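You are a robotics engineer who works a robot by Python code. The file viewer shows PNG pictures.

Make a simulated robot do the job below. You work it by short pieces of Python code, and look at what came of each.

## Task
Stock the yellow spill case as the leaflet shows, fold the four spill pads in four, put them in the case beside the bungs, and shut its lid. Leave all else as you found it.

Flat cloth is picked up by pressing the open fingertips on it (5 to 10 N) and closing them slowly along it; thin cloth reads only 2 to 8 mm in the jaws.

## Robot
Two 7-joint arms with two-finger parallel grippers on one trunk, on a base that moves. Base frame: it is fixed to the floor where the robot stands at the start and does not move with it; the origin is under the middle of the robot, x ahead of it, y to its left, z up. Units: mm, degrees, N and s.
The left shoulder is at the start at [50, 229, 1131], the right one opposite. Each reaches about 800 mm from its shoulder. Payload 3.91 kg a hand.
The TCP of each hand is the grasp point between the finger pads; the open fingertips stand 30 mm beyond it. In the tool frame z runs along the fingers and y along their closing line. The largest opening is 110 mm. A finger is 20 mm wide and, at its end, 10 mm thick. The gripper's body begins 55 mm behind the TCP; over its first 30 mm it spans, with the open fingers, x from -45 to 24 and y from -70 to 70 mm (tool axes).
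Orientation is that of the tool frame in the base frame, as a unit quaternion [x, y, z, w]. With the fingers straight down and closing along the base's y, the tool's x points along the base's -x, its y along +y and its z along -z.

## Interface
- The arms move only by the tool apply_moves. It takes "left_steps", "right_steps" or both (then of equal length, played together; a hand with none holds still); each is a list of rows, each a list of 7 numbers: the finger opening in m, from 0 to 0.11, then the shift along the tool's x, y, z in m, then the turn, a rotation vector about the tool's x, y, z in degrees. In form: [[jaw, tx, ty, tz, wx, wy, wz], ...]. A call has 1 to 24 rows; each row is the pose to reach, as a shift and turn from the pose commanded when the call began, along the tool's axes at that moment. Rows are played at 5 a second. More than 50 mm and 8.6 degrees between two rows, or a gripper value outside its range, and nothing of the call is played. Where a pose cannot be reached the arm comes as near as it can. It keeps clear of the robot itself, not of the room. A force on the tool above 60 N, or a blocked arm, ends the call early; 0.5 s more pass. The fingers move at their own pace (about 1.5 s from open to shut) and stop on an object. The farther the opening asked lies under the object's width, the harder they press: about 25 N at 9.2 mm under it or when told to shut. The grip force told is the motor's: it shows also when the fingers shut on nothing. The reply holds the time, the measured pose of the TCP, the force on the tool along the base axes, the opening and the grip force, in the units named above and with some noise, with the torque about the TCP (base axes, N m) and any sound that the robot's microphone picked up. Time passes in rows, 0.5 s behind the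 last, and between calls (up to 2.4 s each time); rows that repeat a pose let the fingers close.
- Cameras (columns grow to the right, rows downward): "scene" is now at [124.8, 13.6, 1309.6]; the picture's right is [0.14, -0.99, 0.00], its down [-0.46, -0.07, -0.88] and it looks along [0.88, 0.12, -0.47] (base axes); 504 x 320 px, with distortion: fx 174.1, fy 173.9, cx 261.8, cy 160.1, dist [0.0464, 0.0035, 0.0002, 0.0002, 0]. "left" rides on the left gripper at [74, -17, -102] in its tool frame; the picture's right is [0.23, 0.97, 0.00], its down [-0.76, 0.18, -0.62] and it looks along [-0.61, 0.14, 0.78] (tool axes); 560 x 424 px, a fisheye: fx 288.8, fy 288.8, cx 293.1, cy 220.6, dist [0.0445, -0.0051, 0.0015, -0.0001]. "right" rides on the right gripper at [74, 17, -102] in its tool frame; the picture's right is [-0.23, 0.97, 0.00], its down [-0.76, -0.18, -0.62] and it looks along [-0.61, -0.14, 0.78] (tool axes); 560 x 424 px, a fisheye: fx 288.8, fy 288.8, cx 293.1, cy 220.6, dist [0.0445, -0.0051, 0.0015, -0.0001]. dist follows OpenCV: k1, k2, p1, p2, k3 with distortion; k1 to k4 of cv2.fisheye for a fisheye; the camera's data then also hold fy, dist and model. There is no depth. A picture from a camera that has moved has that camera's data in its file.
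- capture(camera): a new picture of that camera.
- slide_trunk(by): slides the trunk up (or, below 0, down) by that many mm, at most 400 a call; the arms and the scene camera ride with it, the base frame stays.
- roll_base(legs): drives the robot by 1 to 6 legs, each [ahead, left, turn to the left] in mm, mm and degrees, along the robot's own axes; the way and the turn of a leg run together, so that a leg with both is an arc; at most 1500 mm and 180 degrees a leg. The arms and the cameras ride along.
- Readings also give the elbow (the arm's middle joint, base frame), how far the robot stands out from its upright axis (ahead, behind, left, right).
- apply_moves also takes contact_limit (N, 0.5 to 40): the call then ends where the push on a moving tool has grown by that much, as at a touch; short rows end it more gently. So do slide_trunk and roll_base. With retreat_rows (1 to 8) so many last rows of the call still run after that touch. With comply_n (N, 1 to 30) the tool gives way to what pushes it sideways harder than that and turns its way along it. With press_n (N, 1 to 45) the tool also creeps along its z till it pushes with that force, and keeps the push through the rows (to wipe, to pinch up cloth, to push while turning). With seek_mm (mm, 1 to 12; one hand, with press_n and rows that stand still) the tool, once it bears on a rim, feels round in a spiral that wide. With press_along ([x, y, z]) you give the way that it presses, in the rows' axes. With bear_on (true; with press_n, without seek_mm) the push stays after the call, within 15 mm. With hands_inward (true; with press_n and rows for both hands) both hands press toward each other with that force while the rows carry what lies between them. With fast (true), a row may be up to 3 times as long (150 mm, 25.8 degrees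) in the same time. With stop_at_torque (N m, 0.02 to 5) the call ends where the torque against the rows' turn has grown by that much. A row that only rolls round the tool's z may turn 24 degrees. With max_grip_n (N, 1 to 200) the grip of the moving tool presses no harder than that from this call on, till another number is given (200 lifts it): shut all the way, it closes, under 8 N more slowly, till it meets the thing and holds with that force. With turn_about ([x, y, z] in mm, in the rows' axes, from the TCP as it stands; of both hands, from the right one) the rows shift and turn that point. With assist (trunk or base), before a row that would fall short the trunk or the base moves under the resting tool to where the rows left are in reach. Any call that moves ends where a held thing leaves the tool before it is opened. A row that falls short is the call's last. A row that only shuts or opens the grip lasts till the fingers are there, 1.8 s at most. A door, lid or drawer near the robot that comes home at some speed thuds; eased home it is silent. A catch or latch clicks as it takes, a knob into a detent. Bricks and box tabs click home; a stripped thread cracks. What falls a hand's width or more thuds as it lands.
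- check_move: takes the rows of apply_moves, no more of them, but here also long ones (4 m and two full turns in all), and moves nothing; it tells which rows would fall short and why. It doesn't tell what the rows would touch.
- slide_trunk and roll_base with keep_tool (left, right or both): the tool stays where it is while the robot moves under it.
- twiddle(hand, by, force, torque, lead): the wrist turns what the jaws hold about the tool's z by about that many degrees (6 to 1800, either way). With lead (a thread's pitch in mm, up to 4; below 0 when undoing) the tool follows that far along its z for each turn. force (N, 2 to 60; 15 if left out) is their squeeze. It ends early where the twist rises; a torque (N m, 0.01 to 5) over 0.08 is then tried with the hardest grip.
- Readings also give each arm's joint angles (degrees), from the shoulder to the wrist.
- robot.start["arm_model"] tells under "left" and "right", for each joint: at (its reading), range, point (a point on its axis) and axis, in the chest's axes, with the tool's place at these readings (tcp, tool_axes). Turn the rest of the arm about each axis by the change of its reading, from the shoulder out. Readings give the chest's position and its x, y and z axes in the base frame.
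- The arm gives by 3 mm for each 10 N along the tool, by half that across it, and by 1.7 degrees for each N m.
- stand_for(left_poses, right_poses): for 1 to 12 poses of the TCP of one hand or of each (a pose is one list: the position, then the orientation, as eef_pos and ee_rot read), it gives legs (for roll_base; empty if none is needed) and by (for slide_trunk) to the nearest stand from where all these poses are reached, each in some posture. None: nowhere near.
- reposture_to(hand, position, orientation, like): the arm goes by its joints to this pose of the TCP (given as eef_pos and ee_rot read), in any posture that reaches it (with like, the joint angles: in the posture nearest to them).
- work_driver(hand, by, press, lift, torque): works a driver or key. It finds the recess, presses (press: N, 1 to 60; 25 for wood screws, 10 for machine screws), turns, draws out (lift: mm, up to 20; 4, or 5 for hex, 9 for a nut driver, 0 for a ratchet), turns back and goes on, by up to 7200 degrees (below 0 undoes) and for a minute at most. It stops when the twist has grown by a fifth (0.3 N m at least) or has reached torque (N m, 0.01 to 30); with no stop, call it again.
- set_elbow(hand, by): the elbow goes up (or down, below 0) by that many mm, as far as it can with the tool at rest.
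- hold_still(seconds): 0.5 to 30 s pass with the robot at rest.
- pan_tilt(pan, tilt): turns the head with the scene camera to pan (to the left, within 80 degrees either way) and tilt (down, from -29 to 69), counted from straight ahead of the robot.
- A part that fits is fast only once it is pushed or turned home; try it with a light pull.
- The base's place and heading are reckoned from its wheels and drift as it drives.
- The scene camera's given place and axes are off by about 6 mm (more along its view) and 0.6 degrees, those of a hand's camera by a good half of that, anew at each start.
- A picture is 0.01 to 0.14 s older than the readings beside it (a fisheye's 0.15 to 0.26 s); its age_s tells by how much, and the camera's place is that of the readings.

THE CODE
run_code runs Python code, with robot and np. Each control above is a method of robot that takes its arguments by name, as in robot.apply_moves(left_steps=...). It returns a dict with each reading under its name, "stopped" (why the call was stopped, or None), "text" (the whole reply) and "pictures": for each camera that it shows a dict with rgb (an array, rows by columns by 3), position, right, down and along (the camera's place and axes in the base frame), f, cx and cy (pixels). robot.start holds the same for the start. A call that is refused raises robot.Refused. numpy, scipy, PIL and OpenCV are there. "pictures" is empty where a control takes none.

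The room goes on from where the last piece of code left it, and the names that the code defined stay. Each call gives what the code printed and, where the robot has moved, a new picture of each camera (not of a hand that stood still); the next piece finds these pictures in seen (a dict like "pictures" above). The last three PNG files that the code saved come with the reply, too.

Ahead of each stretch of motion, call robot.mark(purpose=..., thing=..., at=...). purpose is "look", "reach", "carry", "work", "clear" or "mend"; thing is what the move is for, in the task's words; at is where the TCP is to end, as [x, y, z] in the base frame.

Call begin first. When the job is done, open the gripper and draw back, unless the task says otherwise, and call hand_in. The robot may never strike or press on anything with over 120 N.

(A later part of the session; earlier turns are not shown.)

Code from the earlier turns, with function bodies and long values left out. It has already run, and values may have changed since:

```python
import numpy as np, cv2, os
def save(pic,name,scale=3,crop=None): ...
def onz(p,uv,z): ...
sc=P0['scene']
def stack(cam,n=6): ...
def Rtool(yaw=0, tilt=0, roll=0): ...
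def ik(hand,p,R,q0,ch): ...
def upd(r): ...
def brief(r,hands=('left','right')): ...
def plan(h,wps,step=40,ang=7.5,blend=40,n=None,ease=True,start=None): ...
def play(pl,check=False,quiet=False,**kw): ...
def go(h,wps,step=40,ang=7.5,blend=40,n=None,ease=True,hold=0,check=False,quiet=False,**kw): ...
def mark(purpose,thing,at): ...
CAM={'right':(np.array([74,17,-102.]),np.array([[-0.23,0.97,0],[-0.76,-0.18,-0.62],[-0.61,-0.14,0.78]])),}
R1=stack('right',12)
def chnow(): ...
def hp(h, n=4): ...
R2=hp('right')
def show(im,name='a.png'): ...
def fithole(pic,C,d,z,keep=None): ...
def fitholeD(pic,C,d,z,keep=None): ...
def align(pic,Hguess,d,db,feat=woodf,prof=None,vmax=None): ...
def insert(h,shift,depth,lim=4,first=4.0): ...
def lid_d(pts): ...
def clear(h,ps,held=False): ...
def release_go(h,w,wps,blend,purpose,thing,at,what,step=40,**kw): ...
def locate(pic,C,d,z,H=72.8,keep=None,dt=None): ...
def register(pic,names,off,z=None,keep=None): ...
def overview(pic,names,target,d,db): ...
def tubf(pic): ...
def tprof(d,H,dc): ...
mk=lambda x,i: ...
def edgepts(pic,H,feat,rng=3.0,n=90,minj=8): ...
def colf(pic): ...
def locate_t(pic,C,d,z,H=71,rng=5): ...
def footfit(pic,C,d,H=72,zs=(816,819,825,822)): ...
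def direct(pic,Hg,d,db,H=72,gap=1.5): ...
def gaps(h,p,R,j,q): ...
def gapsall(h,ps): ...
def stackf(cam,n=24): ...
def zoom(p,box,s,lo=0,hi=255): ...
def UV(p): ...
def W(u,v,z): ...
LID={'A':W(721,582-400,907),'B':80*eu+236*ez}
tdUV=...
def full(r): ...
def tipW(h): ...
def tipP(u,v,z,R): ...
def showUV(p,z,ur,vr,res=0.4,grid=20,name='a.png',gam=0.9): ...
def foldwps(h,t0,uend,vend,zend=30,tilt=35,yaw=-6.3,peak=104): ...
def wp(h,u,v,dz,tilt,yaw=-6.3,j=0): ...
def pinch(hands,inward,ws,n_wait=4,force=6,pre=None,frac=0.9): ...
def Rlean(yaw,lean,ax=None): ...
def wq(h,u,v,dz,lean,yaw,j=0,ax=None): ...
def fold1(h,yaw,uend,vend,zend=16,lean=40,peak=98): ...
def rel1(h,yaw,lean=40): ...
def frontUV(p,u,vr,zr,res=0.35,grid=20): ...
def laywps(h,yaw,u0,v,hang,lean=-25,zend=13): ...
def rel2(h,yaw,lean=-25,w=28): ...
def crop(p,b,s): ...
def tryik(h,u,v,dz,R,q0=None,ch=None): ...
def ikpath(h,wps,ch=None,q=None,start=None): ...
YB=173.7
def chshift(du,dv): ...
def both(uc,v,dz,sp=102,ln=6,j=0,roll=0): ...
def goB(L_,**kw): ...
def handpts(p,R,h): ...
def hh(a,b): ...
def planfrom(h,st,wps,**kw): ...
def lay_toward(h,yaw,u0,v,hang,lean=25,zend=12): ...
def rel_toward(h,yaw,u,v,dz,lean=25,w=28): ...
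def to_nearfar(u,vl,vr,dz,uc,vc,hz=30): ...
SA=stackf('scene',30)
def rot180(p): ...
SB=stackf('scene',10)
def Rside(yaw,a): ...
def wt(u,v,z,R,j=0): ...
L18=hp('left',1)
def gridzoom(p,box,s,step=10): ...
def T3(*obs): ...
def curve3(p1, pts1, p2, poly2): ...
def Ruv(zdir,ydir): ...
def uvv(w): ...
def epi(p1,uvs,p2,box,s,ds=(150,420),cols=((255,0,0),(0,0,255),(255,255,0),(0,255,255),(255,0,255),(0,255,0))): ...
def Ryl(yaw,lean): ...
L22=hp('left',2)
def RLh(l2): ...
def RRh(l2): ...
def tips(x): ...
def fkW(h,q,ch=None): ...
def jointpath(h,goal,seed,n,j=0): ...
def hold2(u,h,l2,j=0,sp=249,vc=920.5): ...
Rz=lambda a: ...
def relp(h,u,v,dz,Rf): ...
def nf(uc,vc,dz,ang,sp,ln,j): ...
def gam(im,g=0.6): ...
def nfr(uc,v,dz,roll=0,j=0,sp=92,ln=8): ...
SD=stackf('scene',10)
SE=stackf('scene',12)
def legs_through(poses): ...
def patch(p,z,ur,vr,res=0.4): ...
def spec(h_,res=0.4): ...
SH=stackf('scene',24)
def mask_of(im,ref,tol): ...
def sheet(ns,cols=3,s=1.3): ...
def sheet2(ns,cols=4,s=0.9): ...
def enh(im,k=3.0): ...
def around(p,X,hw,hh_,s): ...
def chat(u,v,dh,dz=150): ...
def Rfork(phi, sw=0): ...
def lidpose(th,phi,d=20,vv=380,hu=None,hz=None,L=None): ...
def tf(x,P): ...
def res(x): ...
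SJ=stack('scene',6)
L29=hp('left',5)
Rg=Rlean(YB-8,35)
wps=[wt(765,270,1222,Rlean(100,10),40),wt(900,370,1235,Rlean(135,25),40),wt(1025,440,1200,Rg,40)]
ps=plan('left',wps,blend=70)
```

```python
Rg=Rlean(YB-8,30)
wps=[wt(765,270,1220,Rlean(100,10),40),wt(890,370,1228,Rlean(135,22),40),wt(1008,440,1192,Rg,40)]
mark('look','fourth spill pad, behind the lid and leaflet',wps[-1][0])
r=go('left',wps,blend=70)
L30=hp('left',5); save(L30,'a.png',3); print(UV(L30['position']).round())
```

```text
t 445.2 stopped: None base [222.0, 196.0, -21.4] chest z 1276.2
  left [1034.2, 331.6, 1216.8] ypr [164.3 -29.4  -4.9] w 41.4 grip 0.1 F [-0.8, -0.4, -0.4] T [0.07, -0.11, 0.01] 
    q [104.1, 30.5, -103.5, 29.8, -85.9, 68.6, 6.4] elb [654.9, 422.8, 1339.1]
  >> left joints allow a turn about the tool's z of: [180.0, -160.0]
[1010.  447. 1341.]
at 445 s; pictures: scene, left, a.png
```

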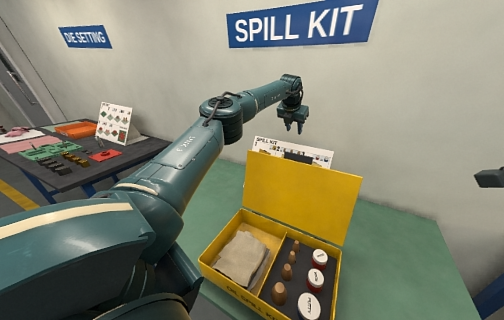

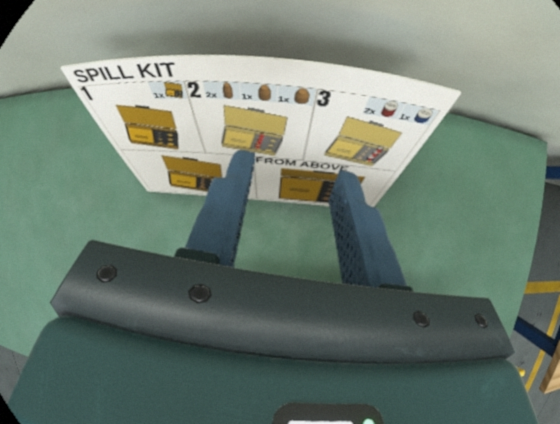

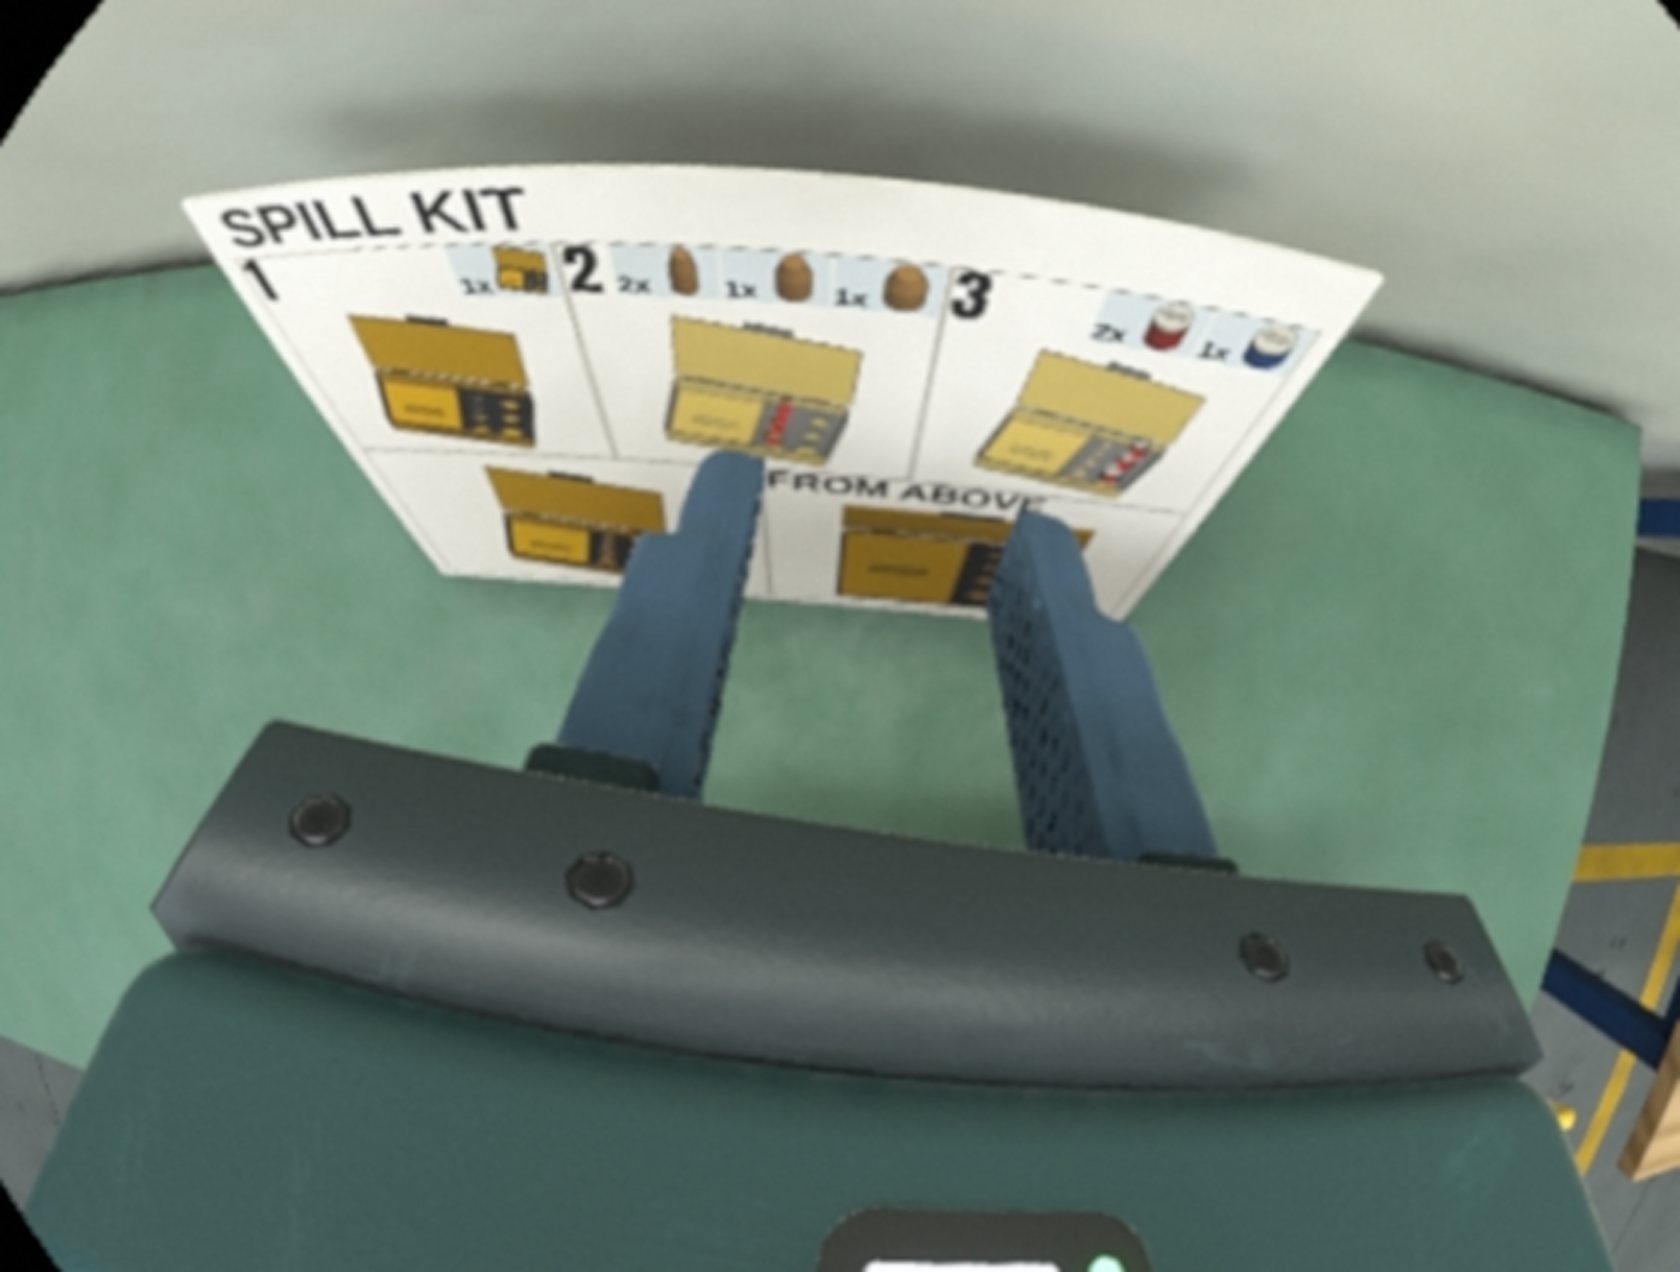

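```python
print('TL');T3((L30,(60.5,67)),(SJ,(254.5,135)))
print('TR');T3((L30,(461,91.5)),(SJ,(333,150.7)))
print('BL',UV(onz(L30,np.array([147.5,191.]),818)).round(),'BR',UV(onz(L30,np.array([376,207.]),818)).round())
print('table back',UV(onz(L30,np.array([40,92.]),818)).round(),UV(onz(L30,np.array([480,120.]),818)).round(),UV(onz(L30,np.array([546.5,142.]),818)).round())
print('seen to',UV(onz(L30,np.array([290,277.]),818)).round())
print('old: base plate corners',UV(onz(R2,np.array([350,135.]),818)).round(),UV(onz(R2,np.array([417,143.]),820)).round(),'R1',UV(onz(R1,np.array([351,94.]),818)).round(),UV(onz(R1,np.array([391,100.]),820)).round(),UV(onz(R1,np.array([418,19.]),820)).round())
show(np.hstack([zoom(L18,(20,0,200,90),5,),]),'a.png')
show(zoom(R2,(330,0,560,260),4),'b.png')
```

```text
TL
[1125.4  709.1 1077.7] [2.7, 0.6]
TR
[1109.9  283.1 1087.7] [5.7, 1.4]
BL [969. 704. 818.] BR [967. 267. 818.]
table back [1186. 1015.  818.] [1171.   43.  818.] [1165. -180.  818.]
seen to [821. 419. 818.]
old: base plate corners [1098.  259.  818.] [1096.  349.  820.] R1 [1094.  262.  818.] [1093.  351.  820.] [903. 264. 820.]
at 445 s; pictures: a.png, b.png
```

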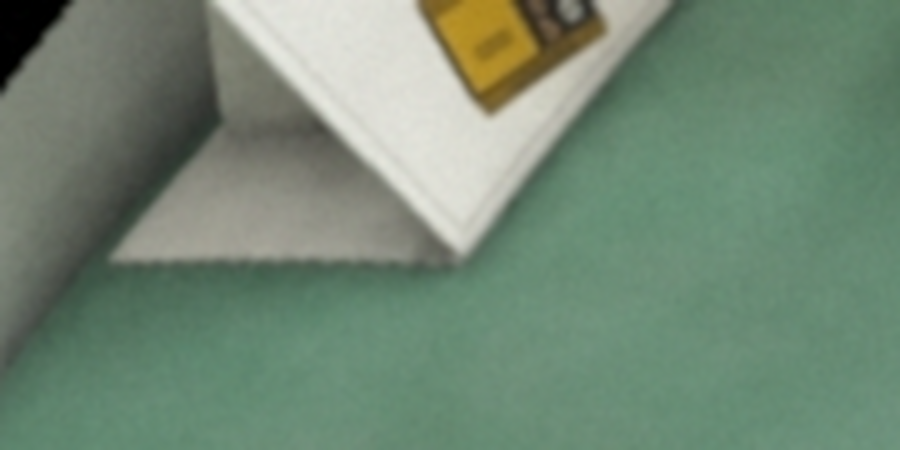

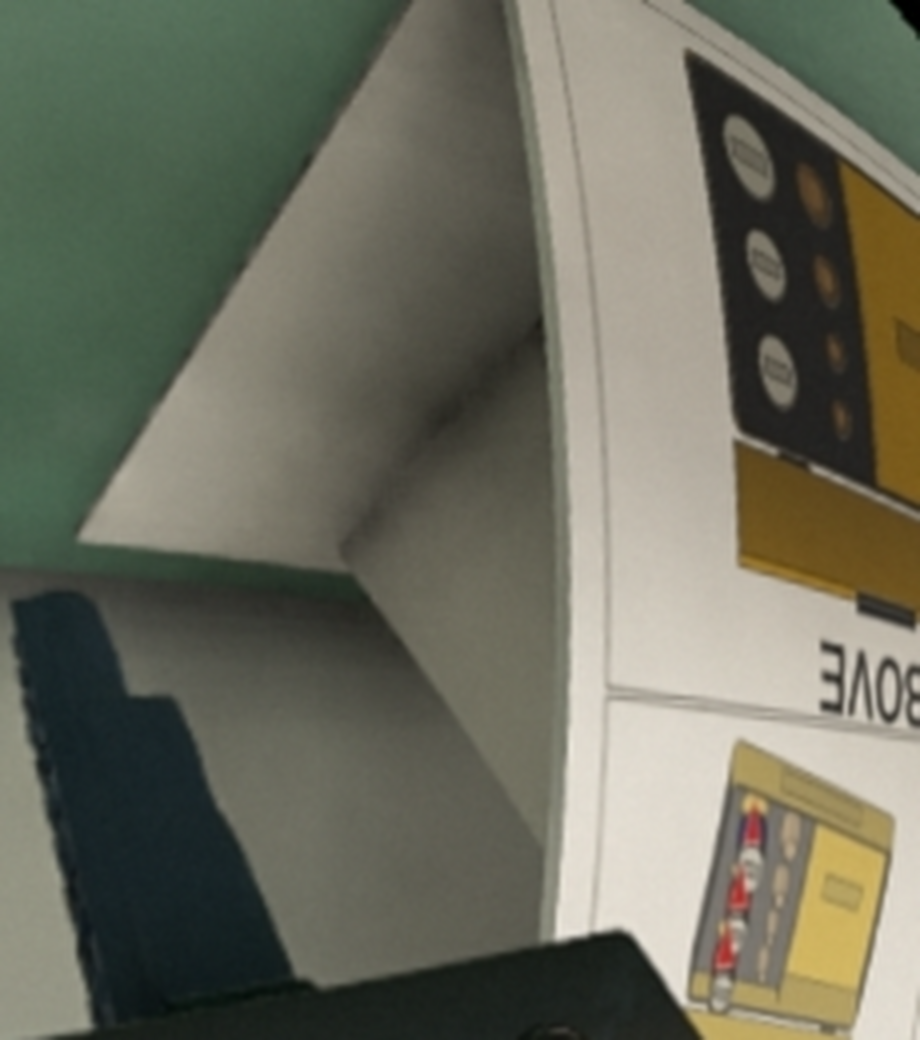

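```python
show(zoom(SH,(90,135,300,260),8),'a.png')
show(zoom(SH,(335,130,504,220),10),'b.png')
show(np.vstack([zoom(SD,(200,130,390,185),9),zoom(SA,(230,120,420,175),9)]),'c.png')
print(UV(SH['position']).round())
```

```text
[  181. -1527.  1328.]
at 445 s; pictures: a.png, b.png, c.png
```

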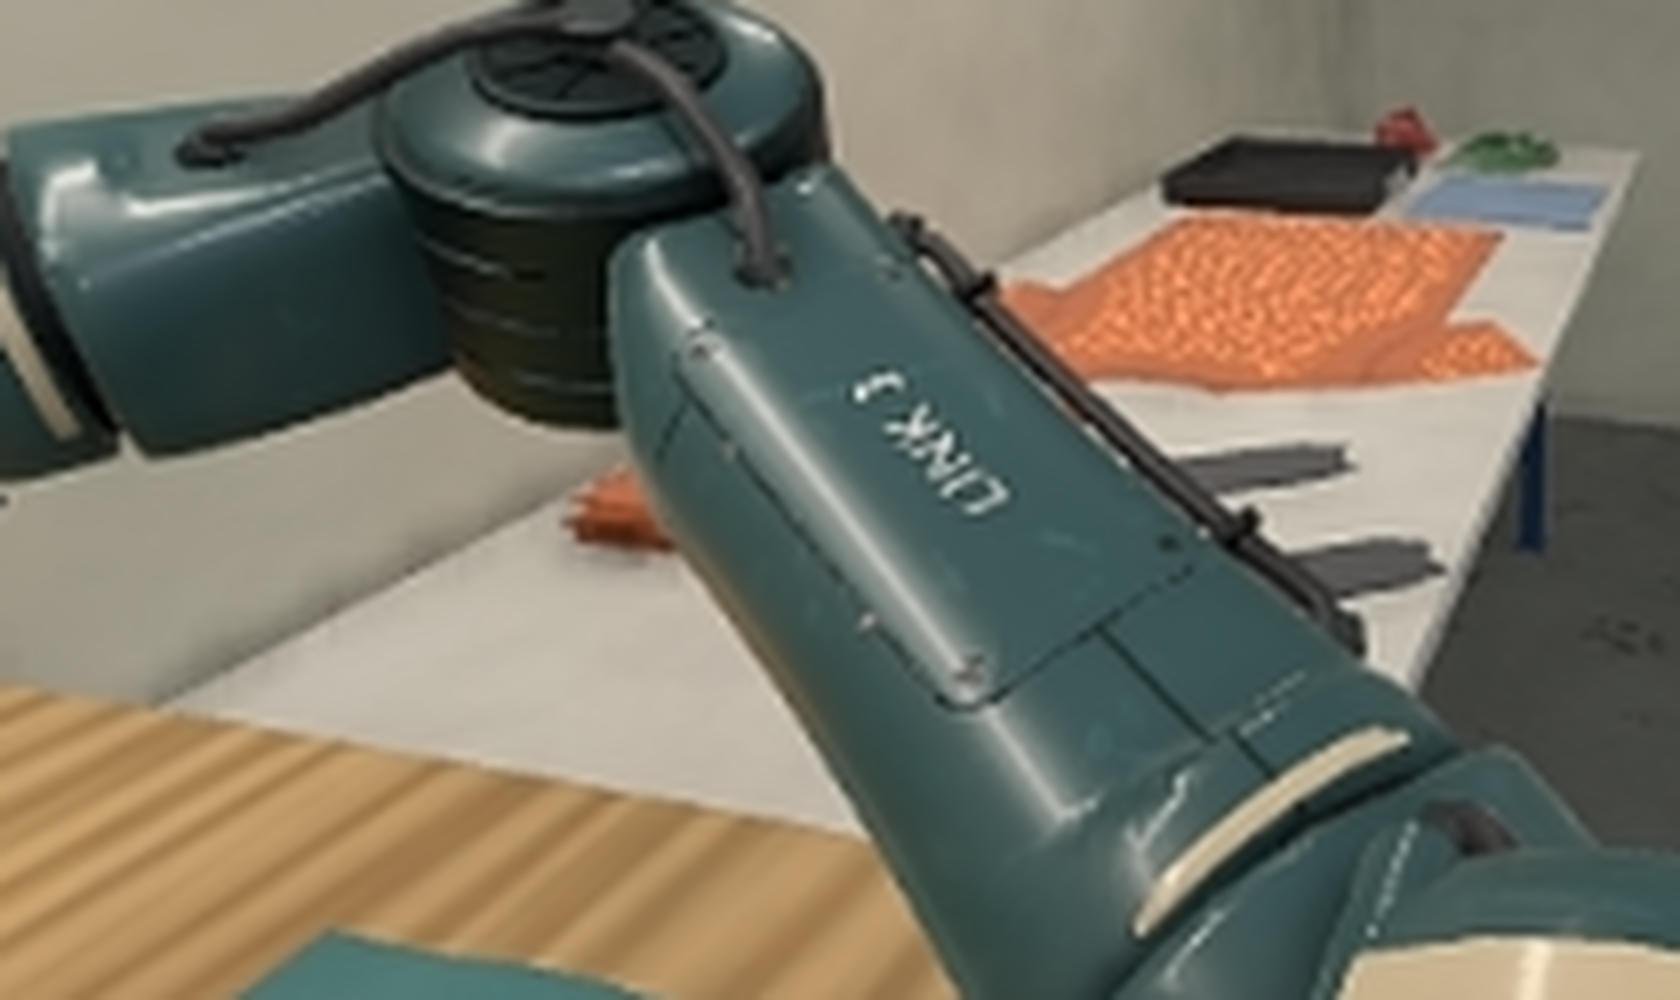

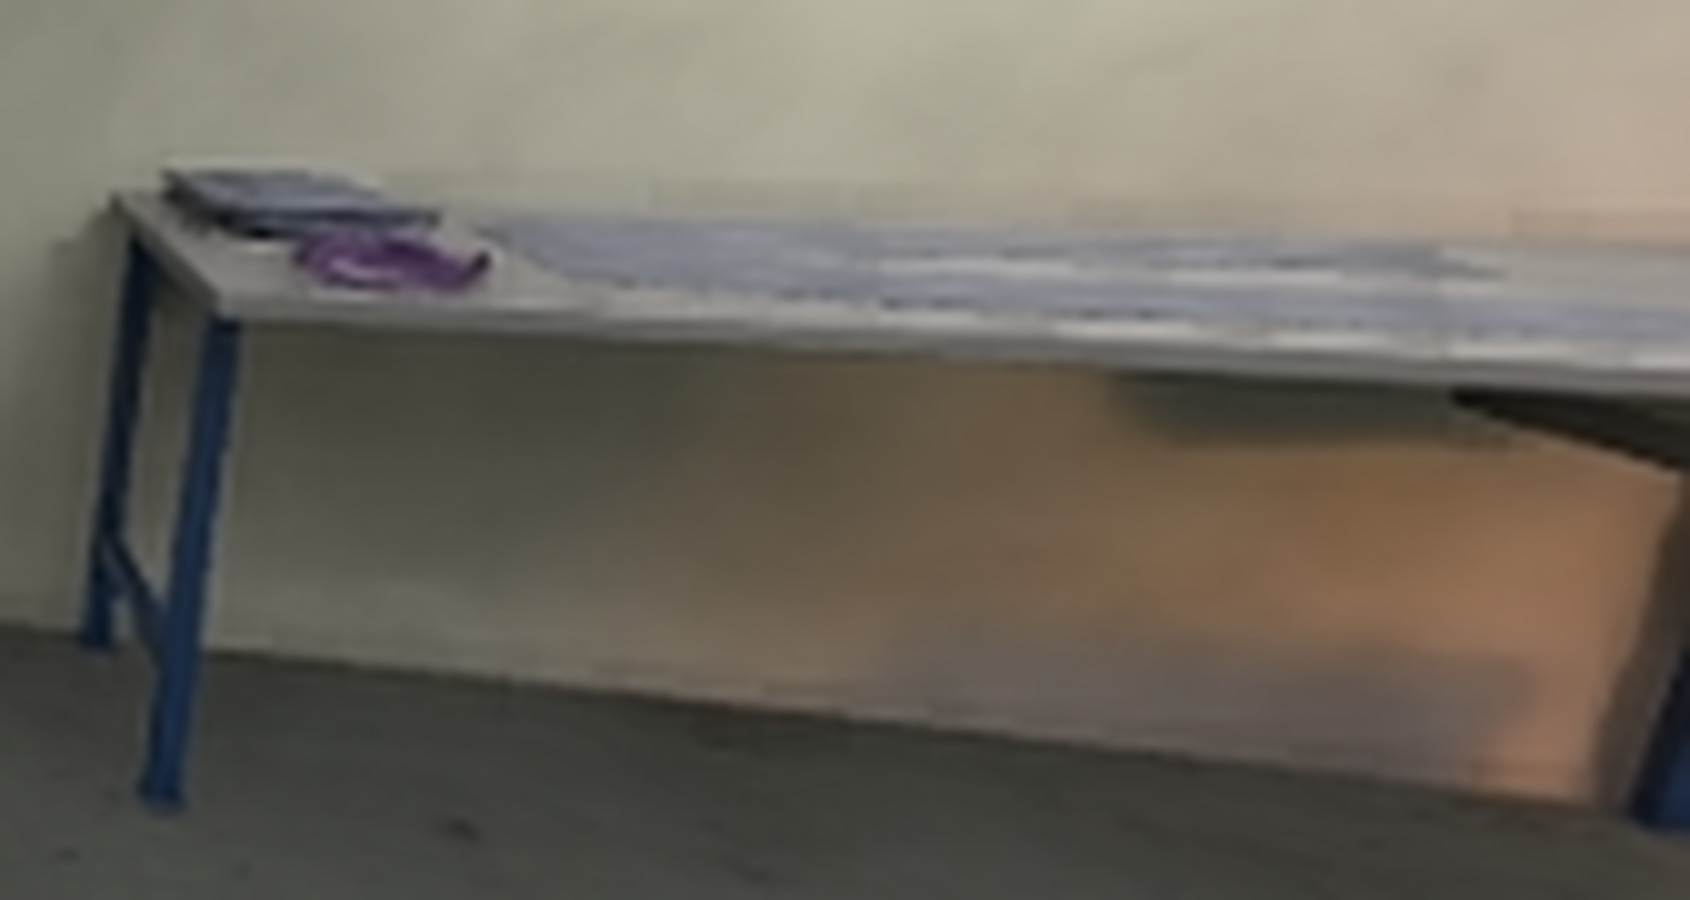

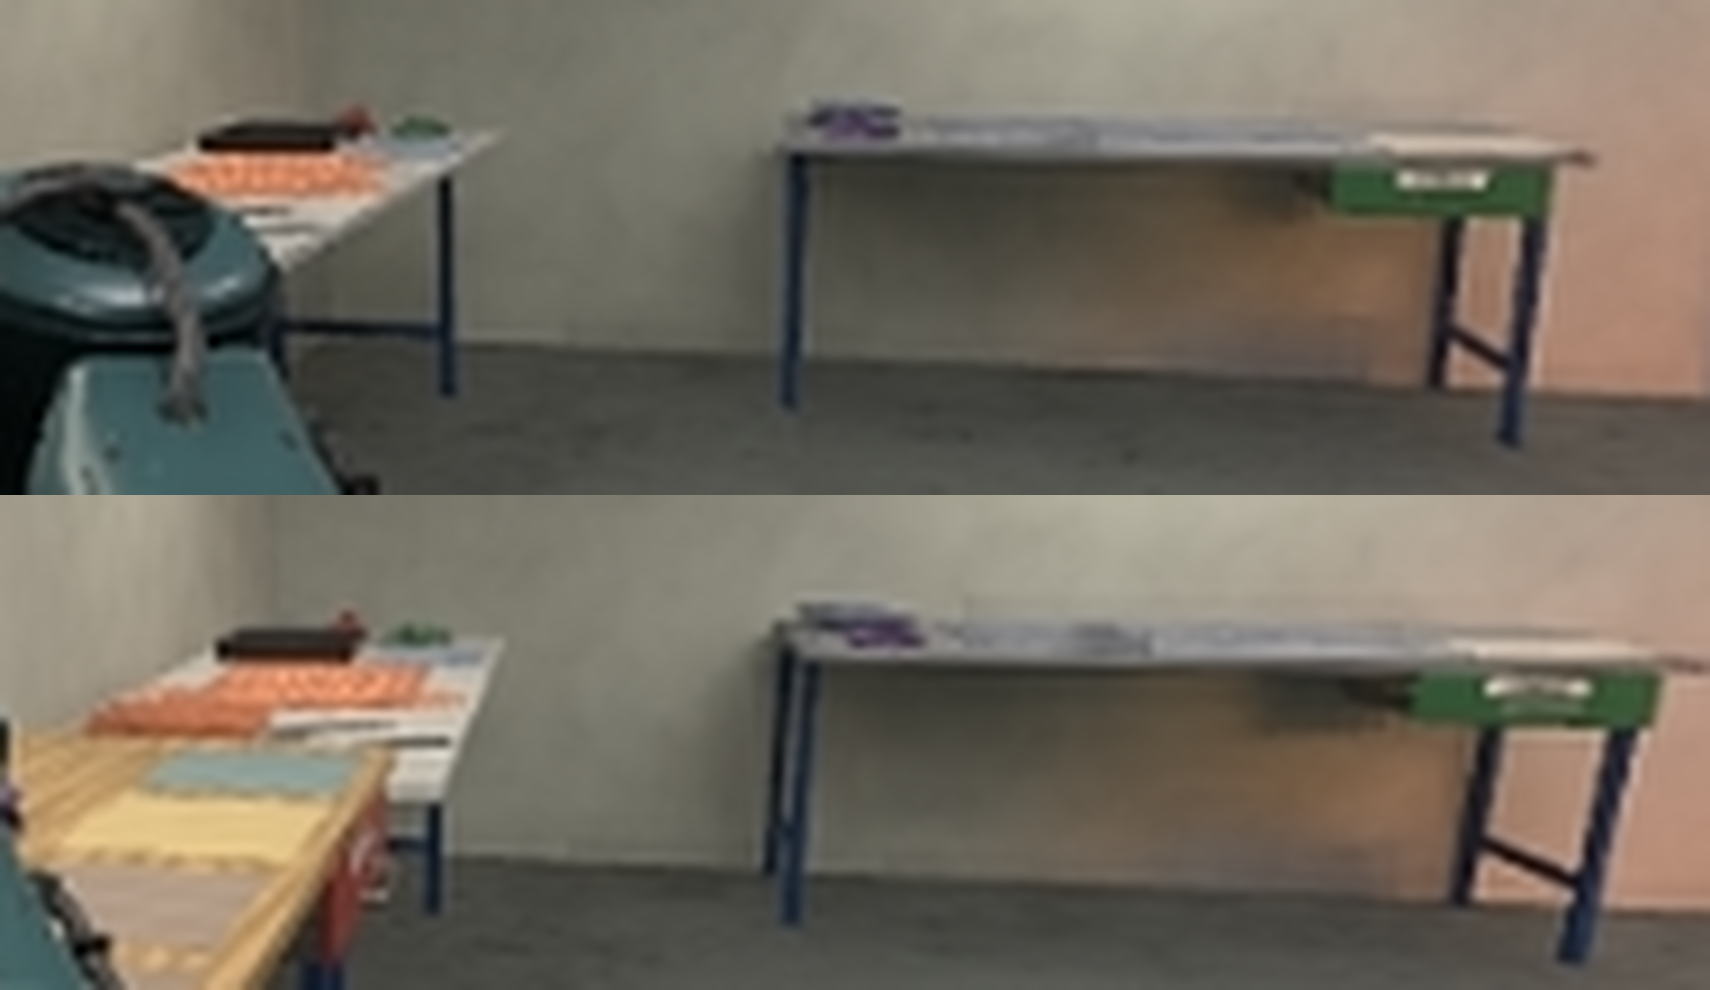

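```python
z=zoom(SB,(0,80,260,215),7); show((255*(z/255.)**0.75).astype(np.uint8),'a.png')
show(sheet2(['R42','L16','R43','L17'],2,1.6),'b.png')
z=zoom(SE,(0,60,504,320),3.5); show((255*(z/255.)**0.8).astype(np.uint8),'c.png')
```

```text
at 445 s; pictures: a.png, b.png, c.png
```

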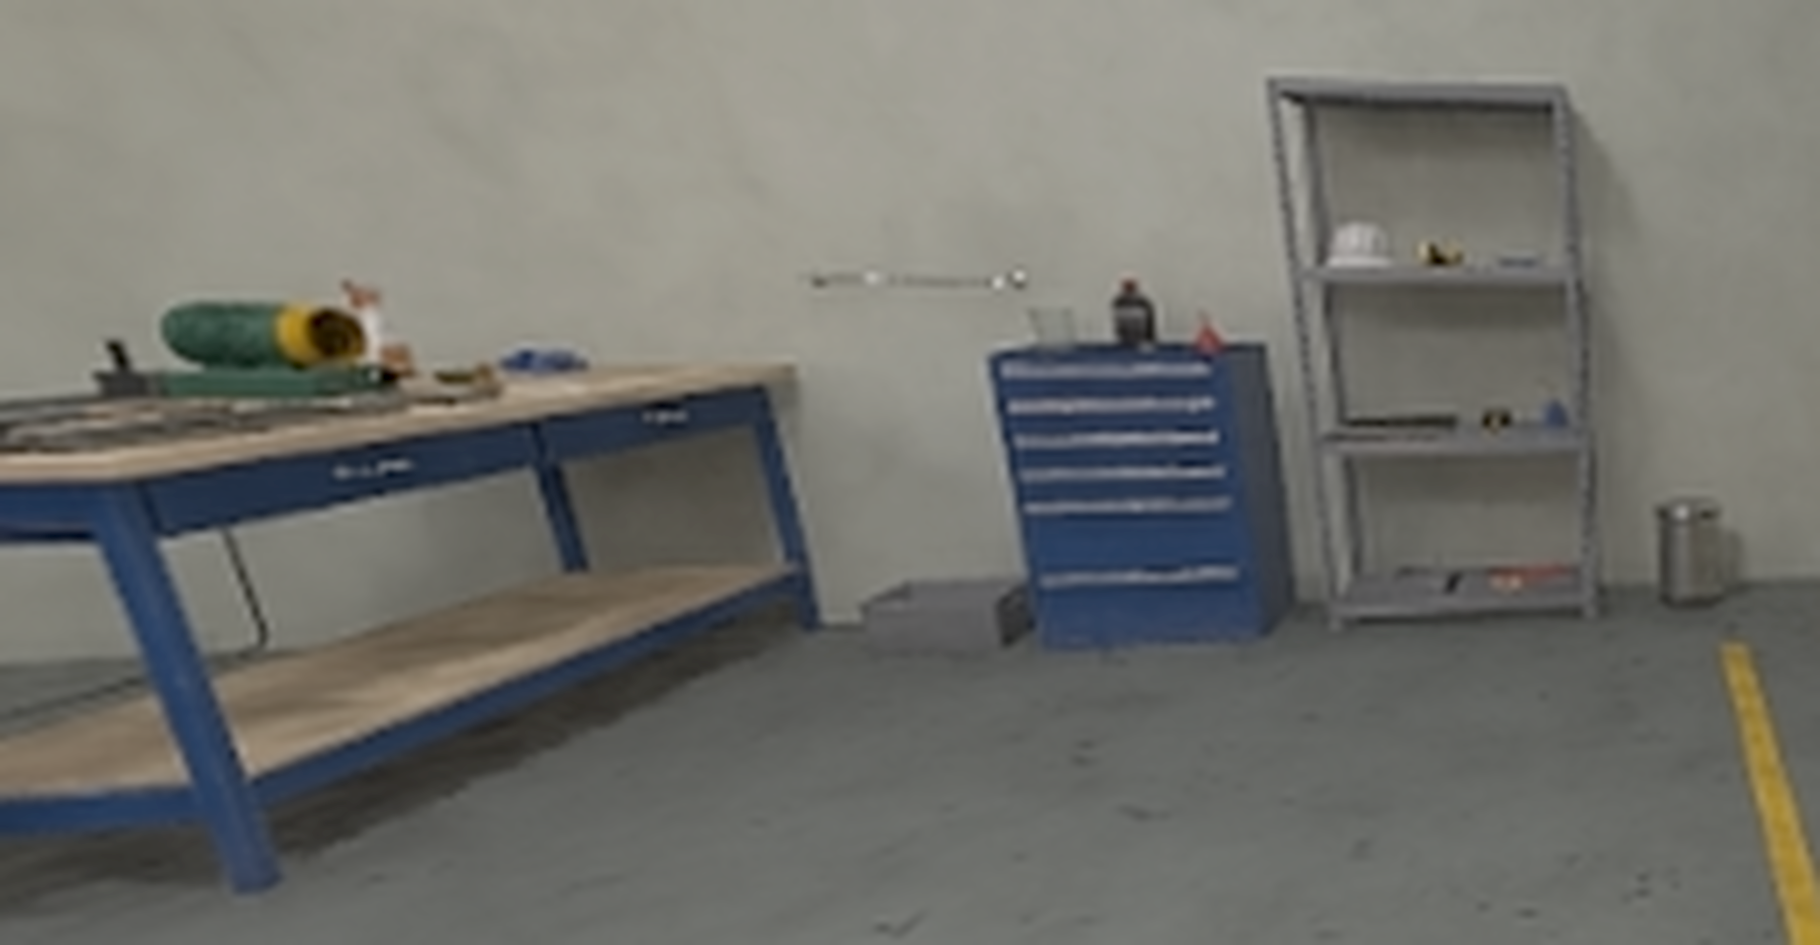

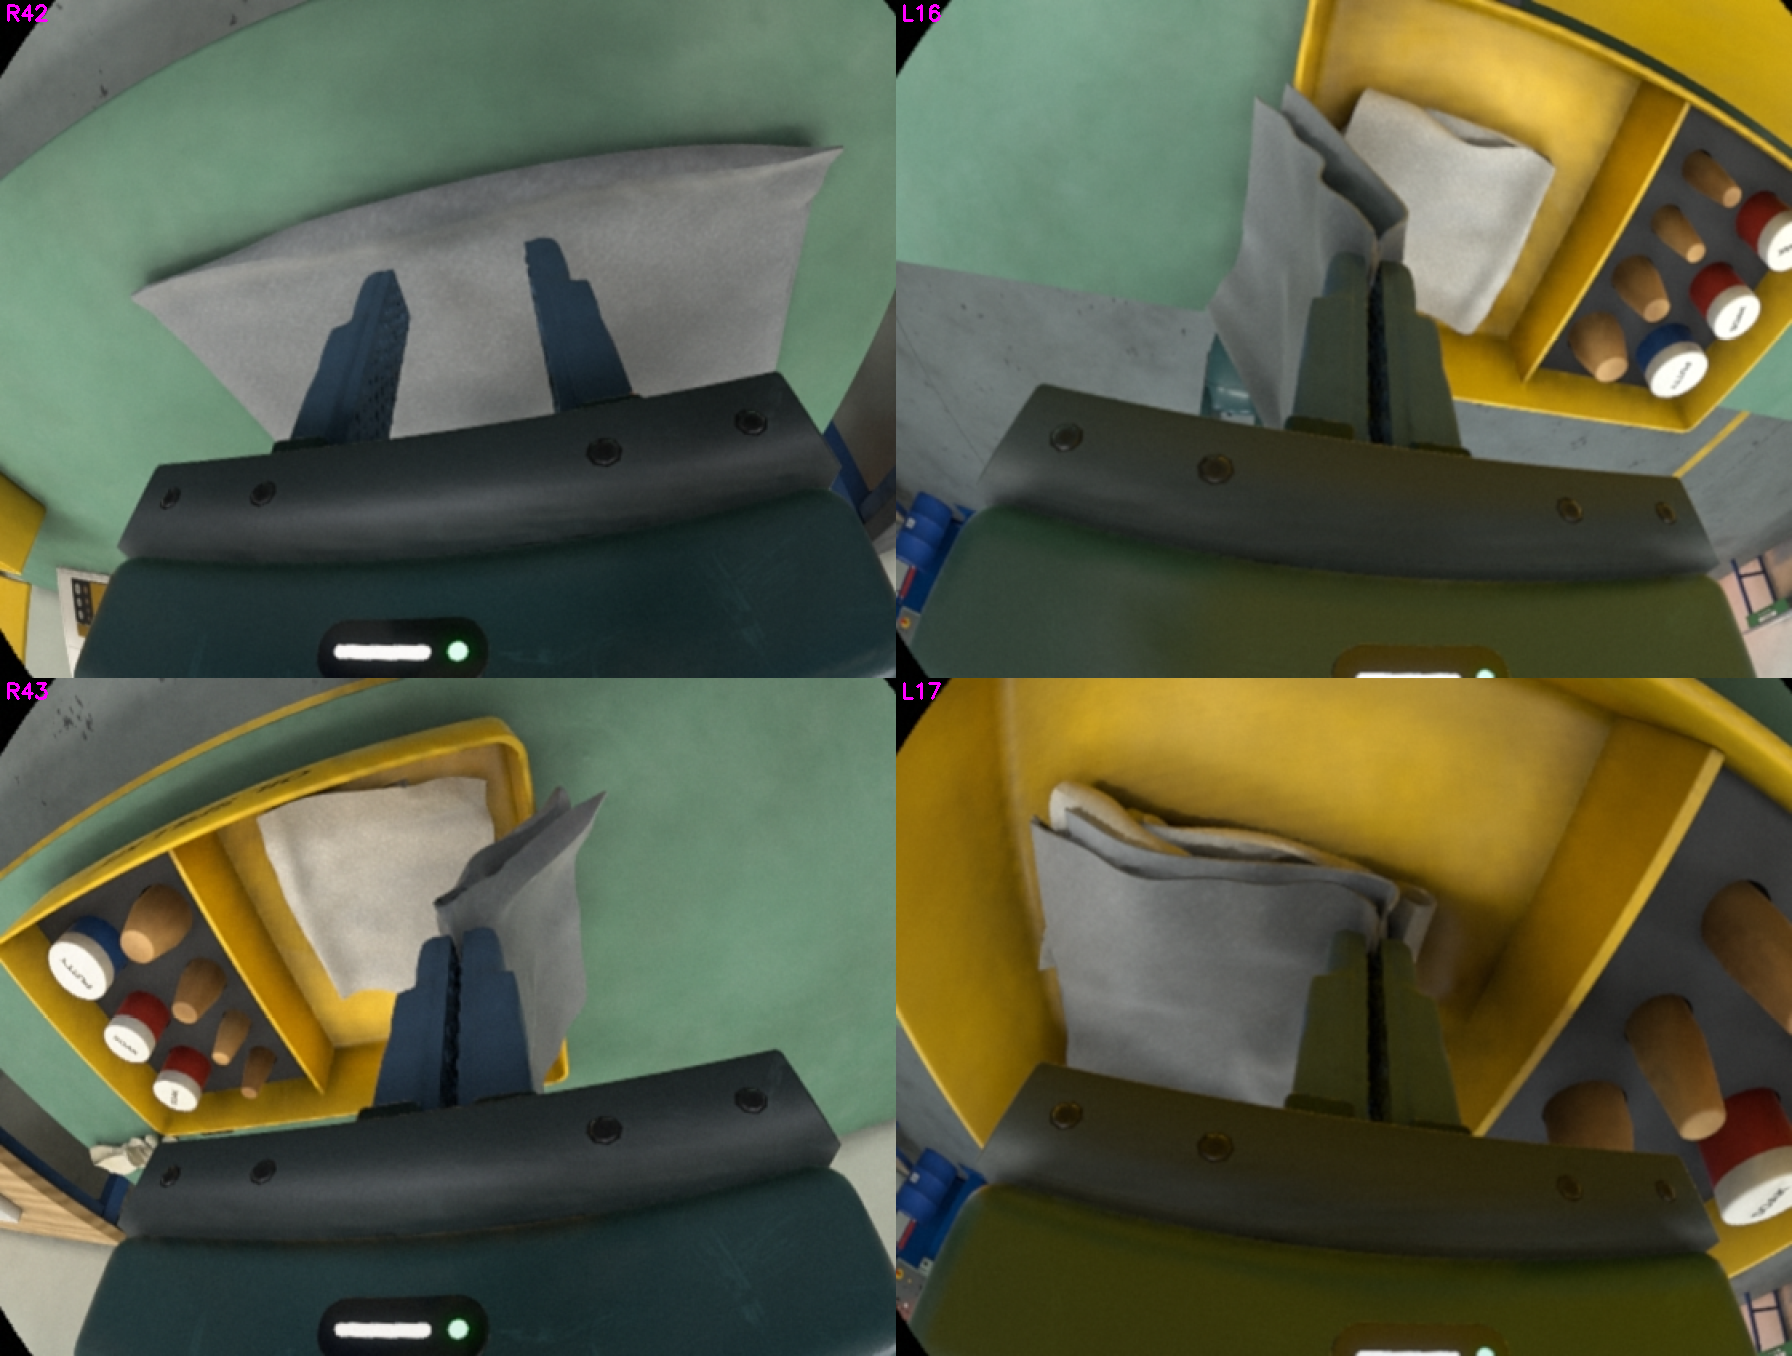

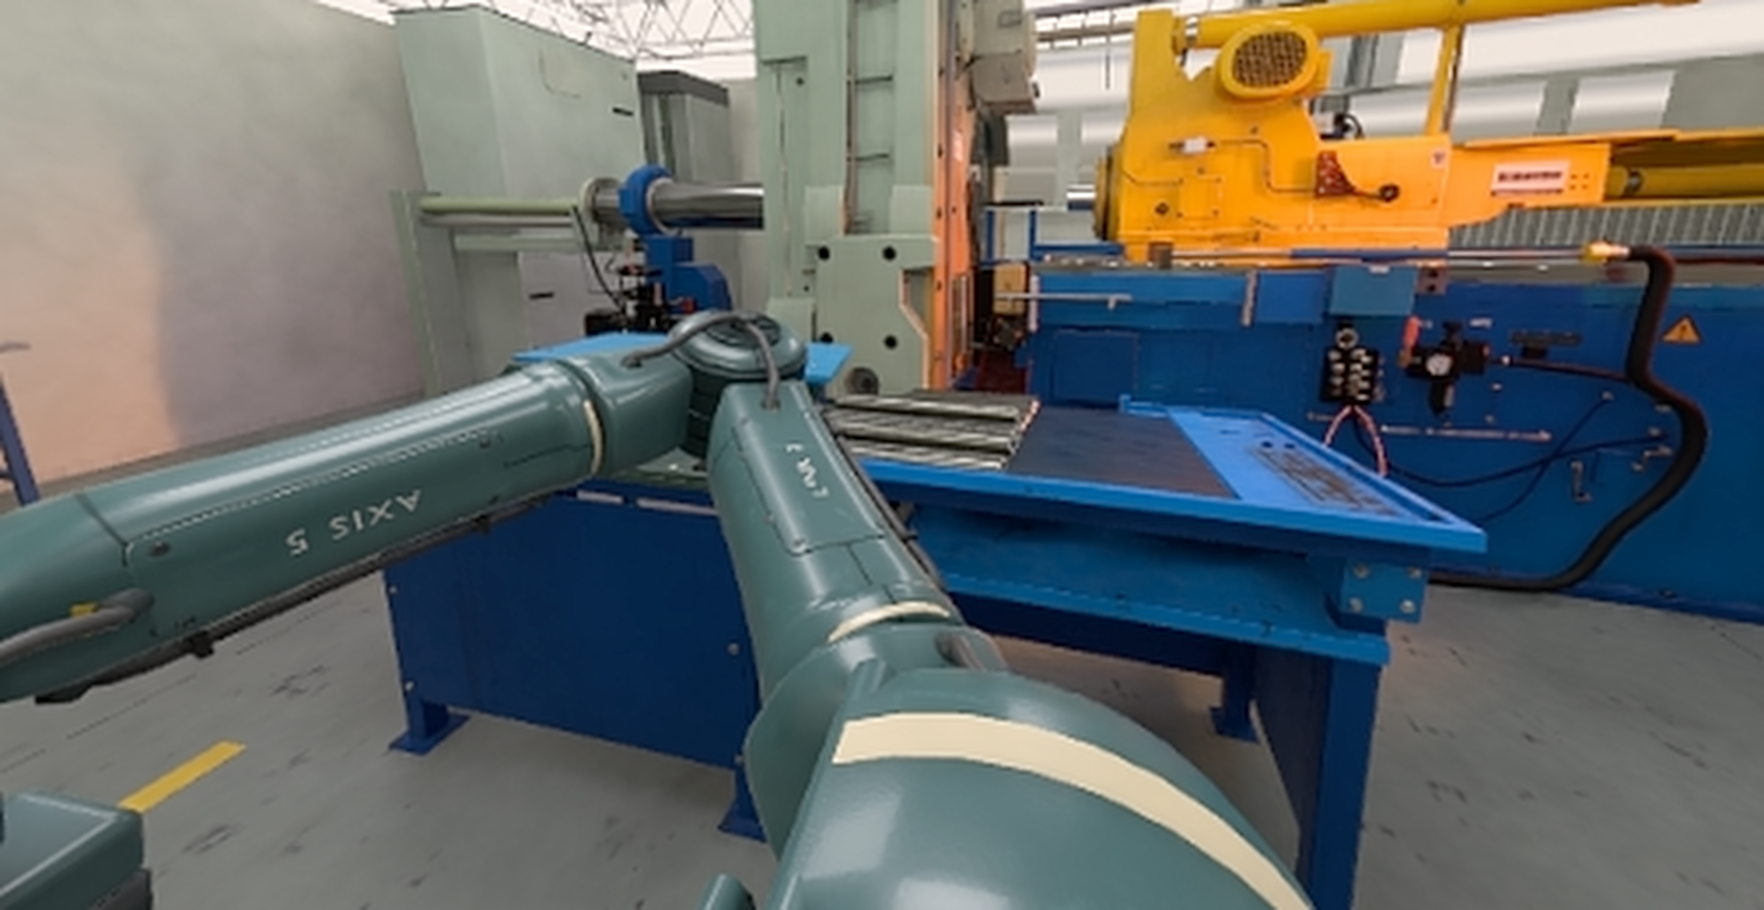

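```python
SK=stackf('scene',16) if 'stackf' in globals() else stack('scene',16)
a=tdUV(sc,818,(380,1180),(-220,700),res=1.1,grid=100,gam=0.9)
show(a,'a.png')
show(zoom(SK,(0,95,170,200),10),'b.png')
show(np.hstack([tdUV(L22,880,(380,1200),(1400,3200),res=1.6,grid=100,gam=0.8)]),'c.png')
```

```text
at 445 s; pictures: a.png, b.png, c.png
```

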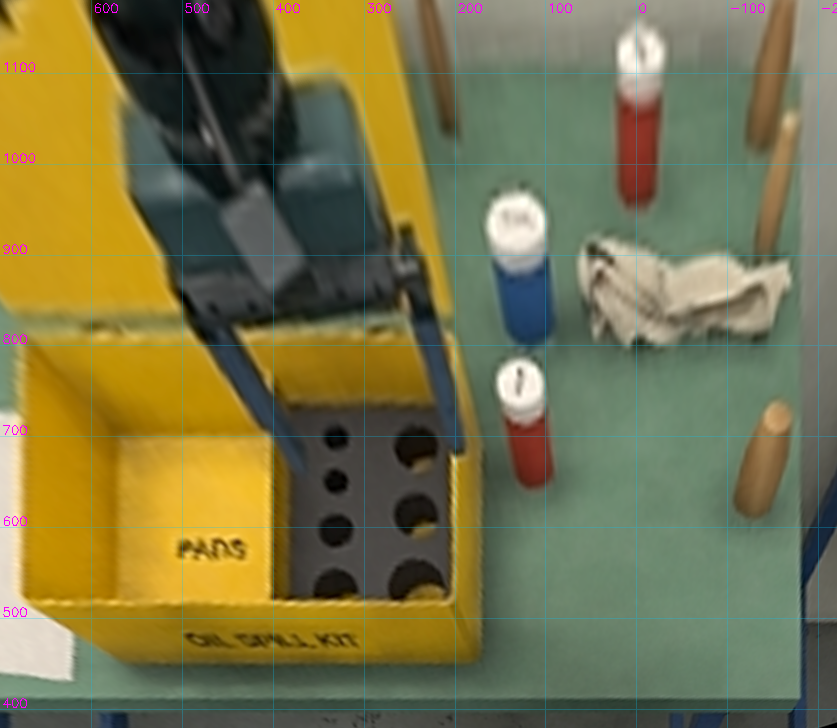

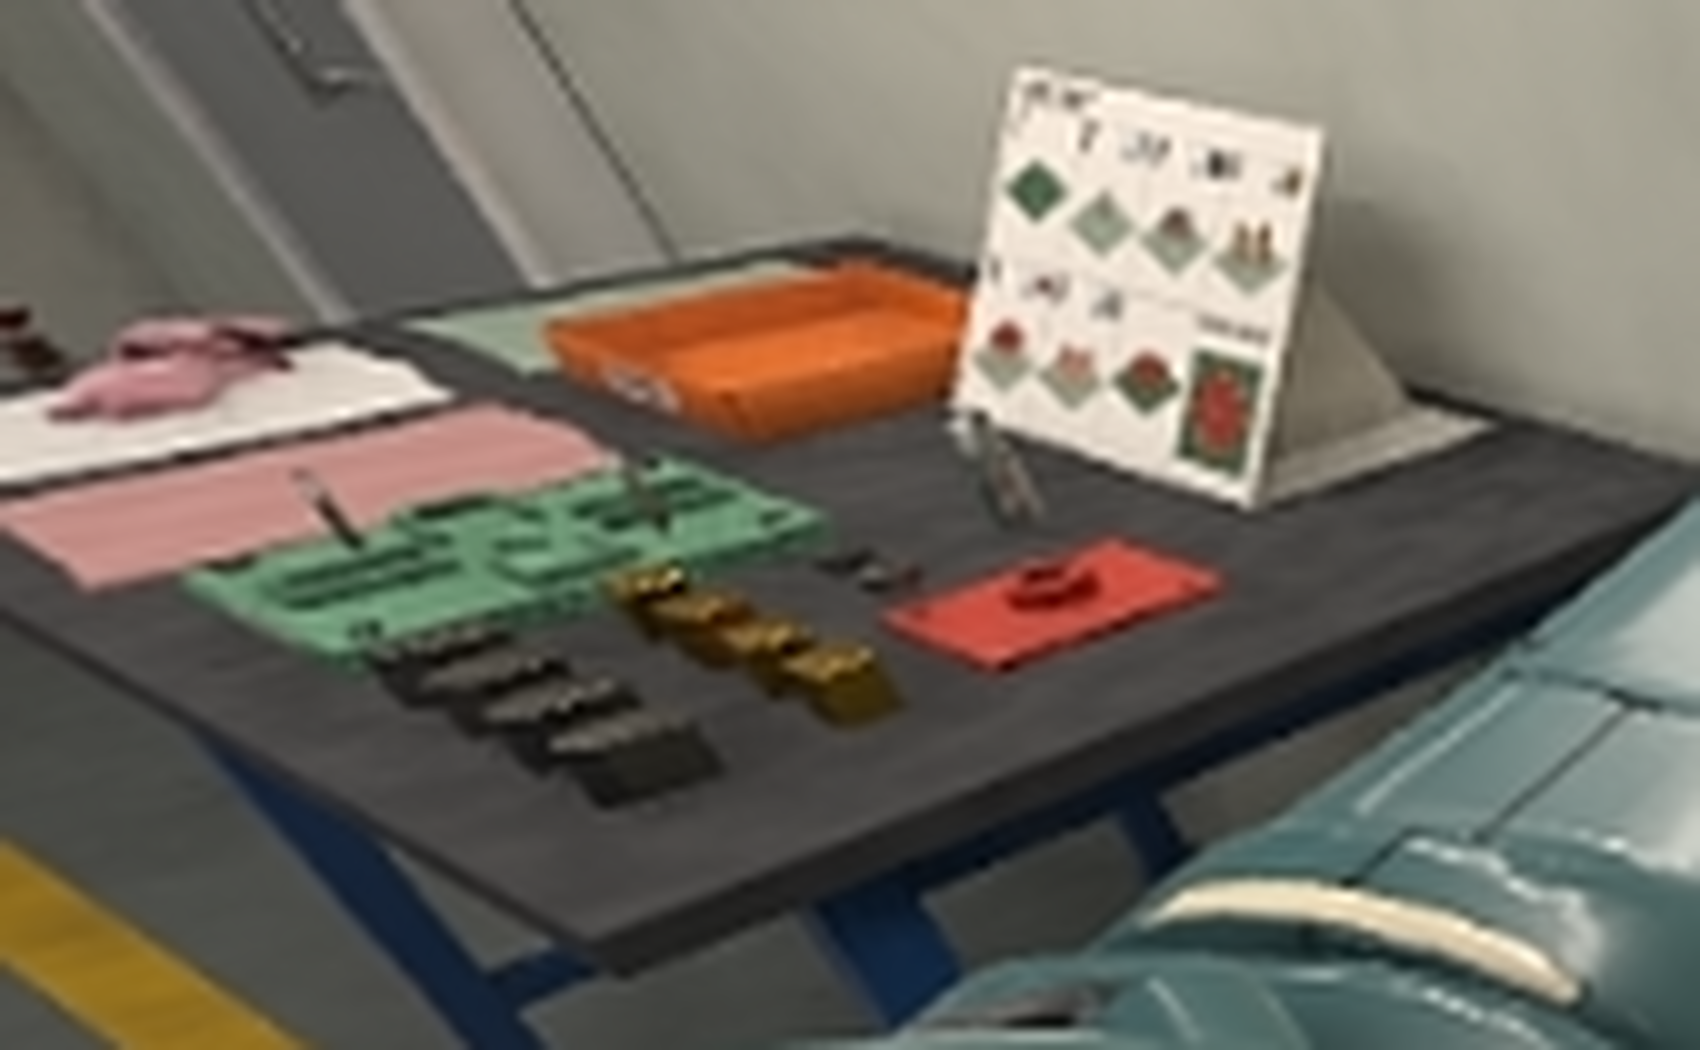

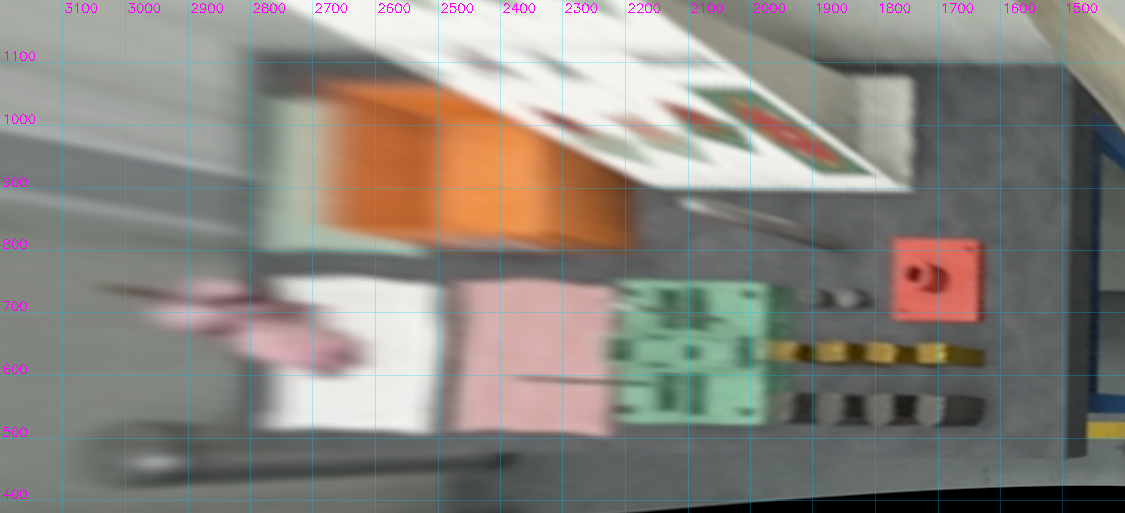

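```python
wps=[wt(890,370,1228,Rlean(135,22),40),wt(765,270,1220,Rlean(100,10),40),wt(705,213,1150,Rtool(68.7,0),42)]
mark('clear','lid of the spill case',wps[-1][0])
r=go('left',wps,blend=70)
lg=legs_through([(185,520,-6.2),(190,1500,-6.2),(215,2450,-6.2)]); print(np.round(lg,1))
lg=[lg[0],[lg[1][0],lg[1][1],0],[lg[2][0],lg[2][1],0]]
mark('look','fourth spill pad, at the DIE bench',W(705,2570,1180))
r=upd(robot.roll_base(legs=lg)); brief(r)
L31=hp('left',6); R61=hp('right',6); SL=stack('scene',6)
save(L31,'a.png',3); save(R61,'b.png',3); save(SL,'c.png',3)
```

```text
t 448.6 stopped: None base [222.0, 196.0, -21.4] chest z 1275.2
  left [724.1, 134.1, 1180.5] ypr [68.6 -0.2 -0. ] w 41.4 grip 0.0 F [-0.1, 0.2, -0.3] T [0.0, 0.0, -0.01] 
    q [110.3, 30.3, -101.3, 89.5, -72.5, 89.3, -32.7] elb [647.0, 425.0, 1368.1]
  >> left joints allow a turn about the tool's z of: [140.0, -220.0]
[[-54.4 297.5  15.2]
 [  5.  980.    0. ]
 [ 25.  950.    0. ]]
t 468.7 stopped: None base [479.7, 2470.4, -6.6] chest z 1275.2
  left [979.9, 2540.8, 1180.7] ypr [83.5 -0.2 -0. ] w 41.4 grip 0.2 F [0.1, -0.3, -0.5] T [0.07, 0.06, 0.0] 
    q [110.3, 30.3, -101.3, 89.4, -72.5, 89.3, -32.6] elb [830.8, 2801.9, 1367.9]
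  right [950.9, 2287.8, 1166.9] ypr [-96.1   0.   -0.3] w 42.5 grip 0.1 F [0.1, 0.5, -0.8] T [-0.07, 0.04, 0.02] 
    q [117.6, 28.3, -114.4, 90.0, -65.3, 80.7, -36.1] elb [738.9, 2079.0, 1398.0]
at 469 s; pictures: scene, right, left, a.png, b.png, c.png
```

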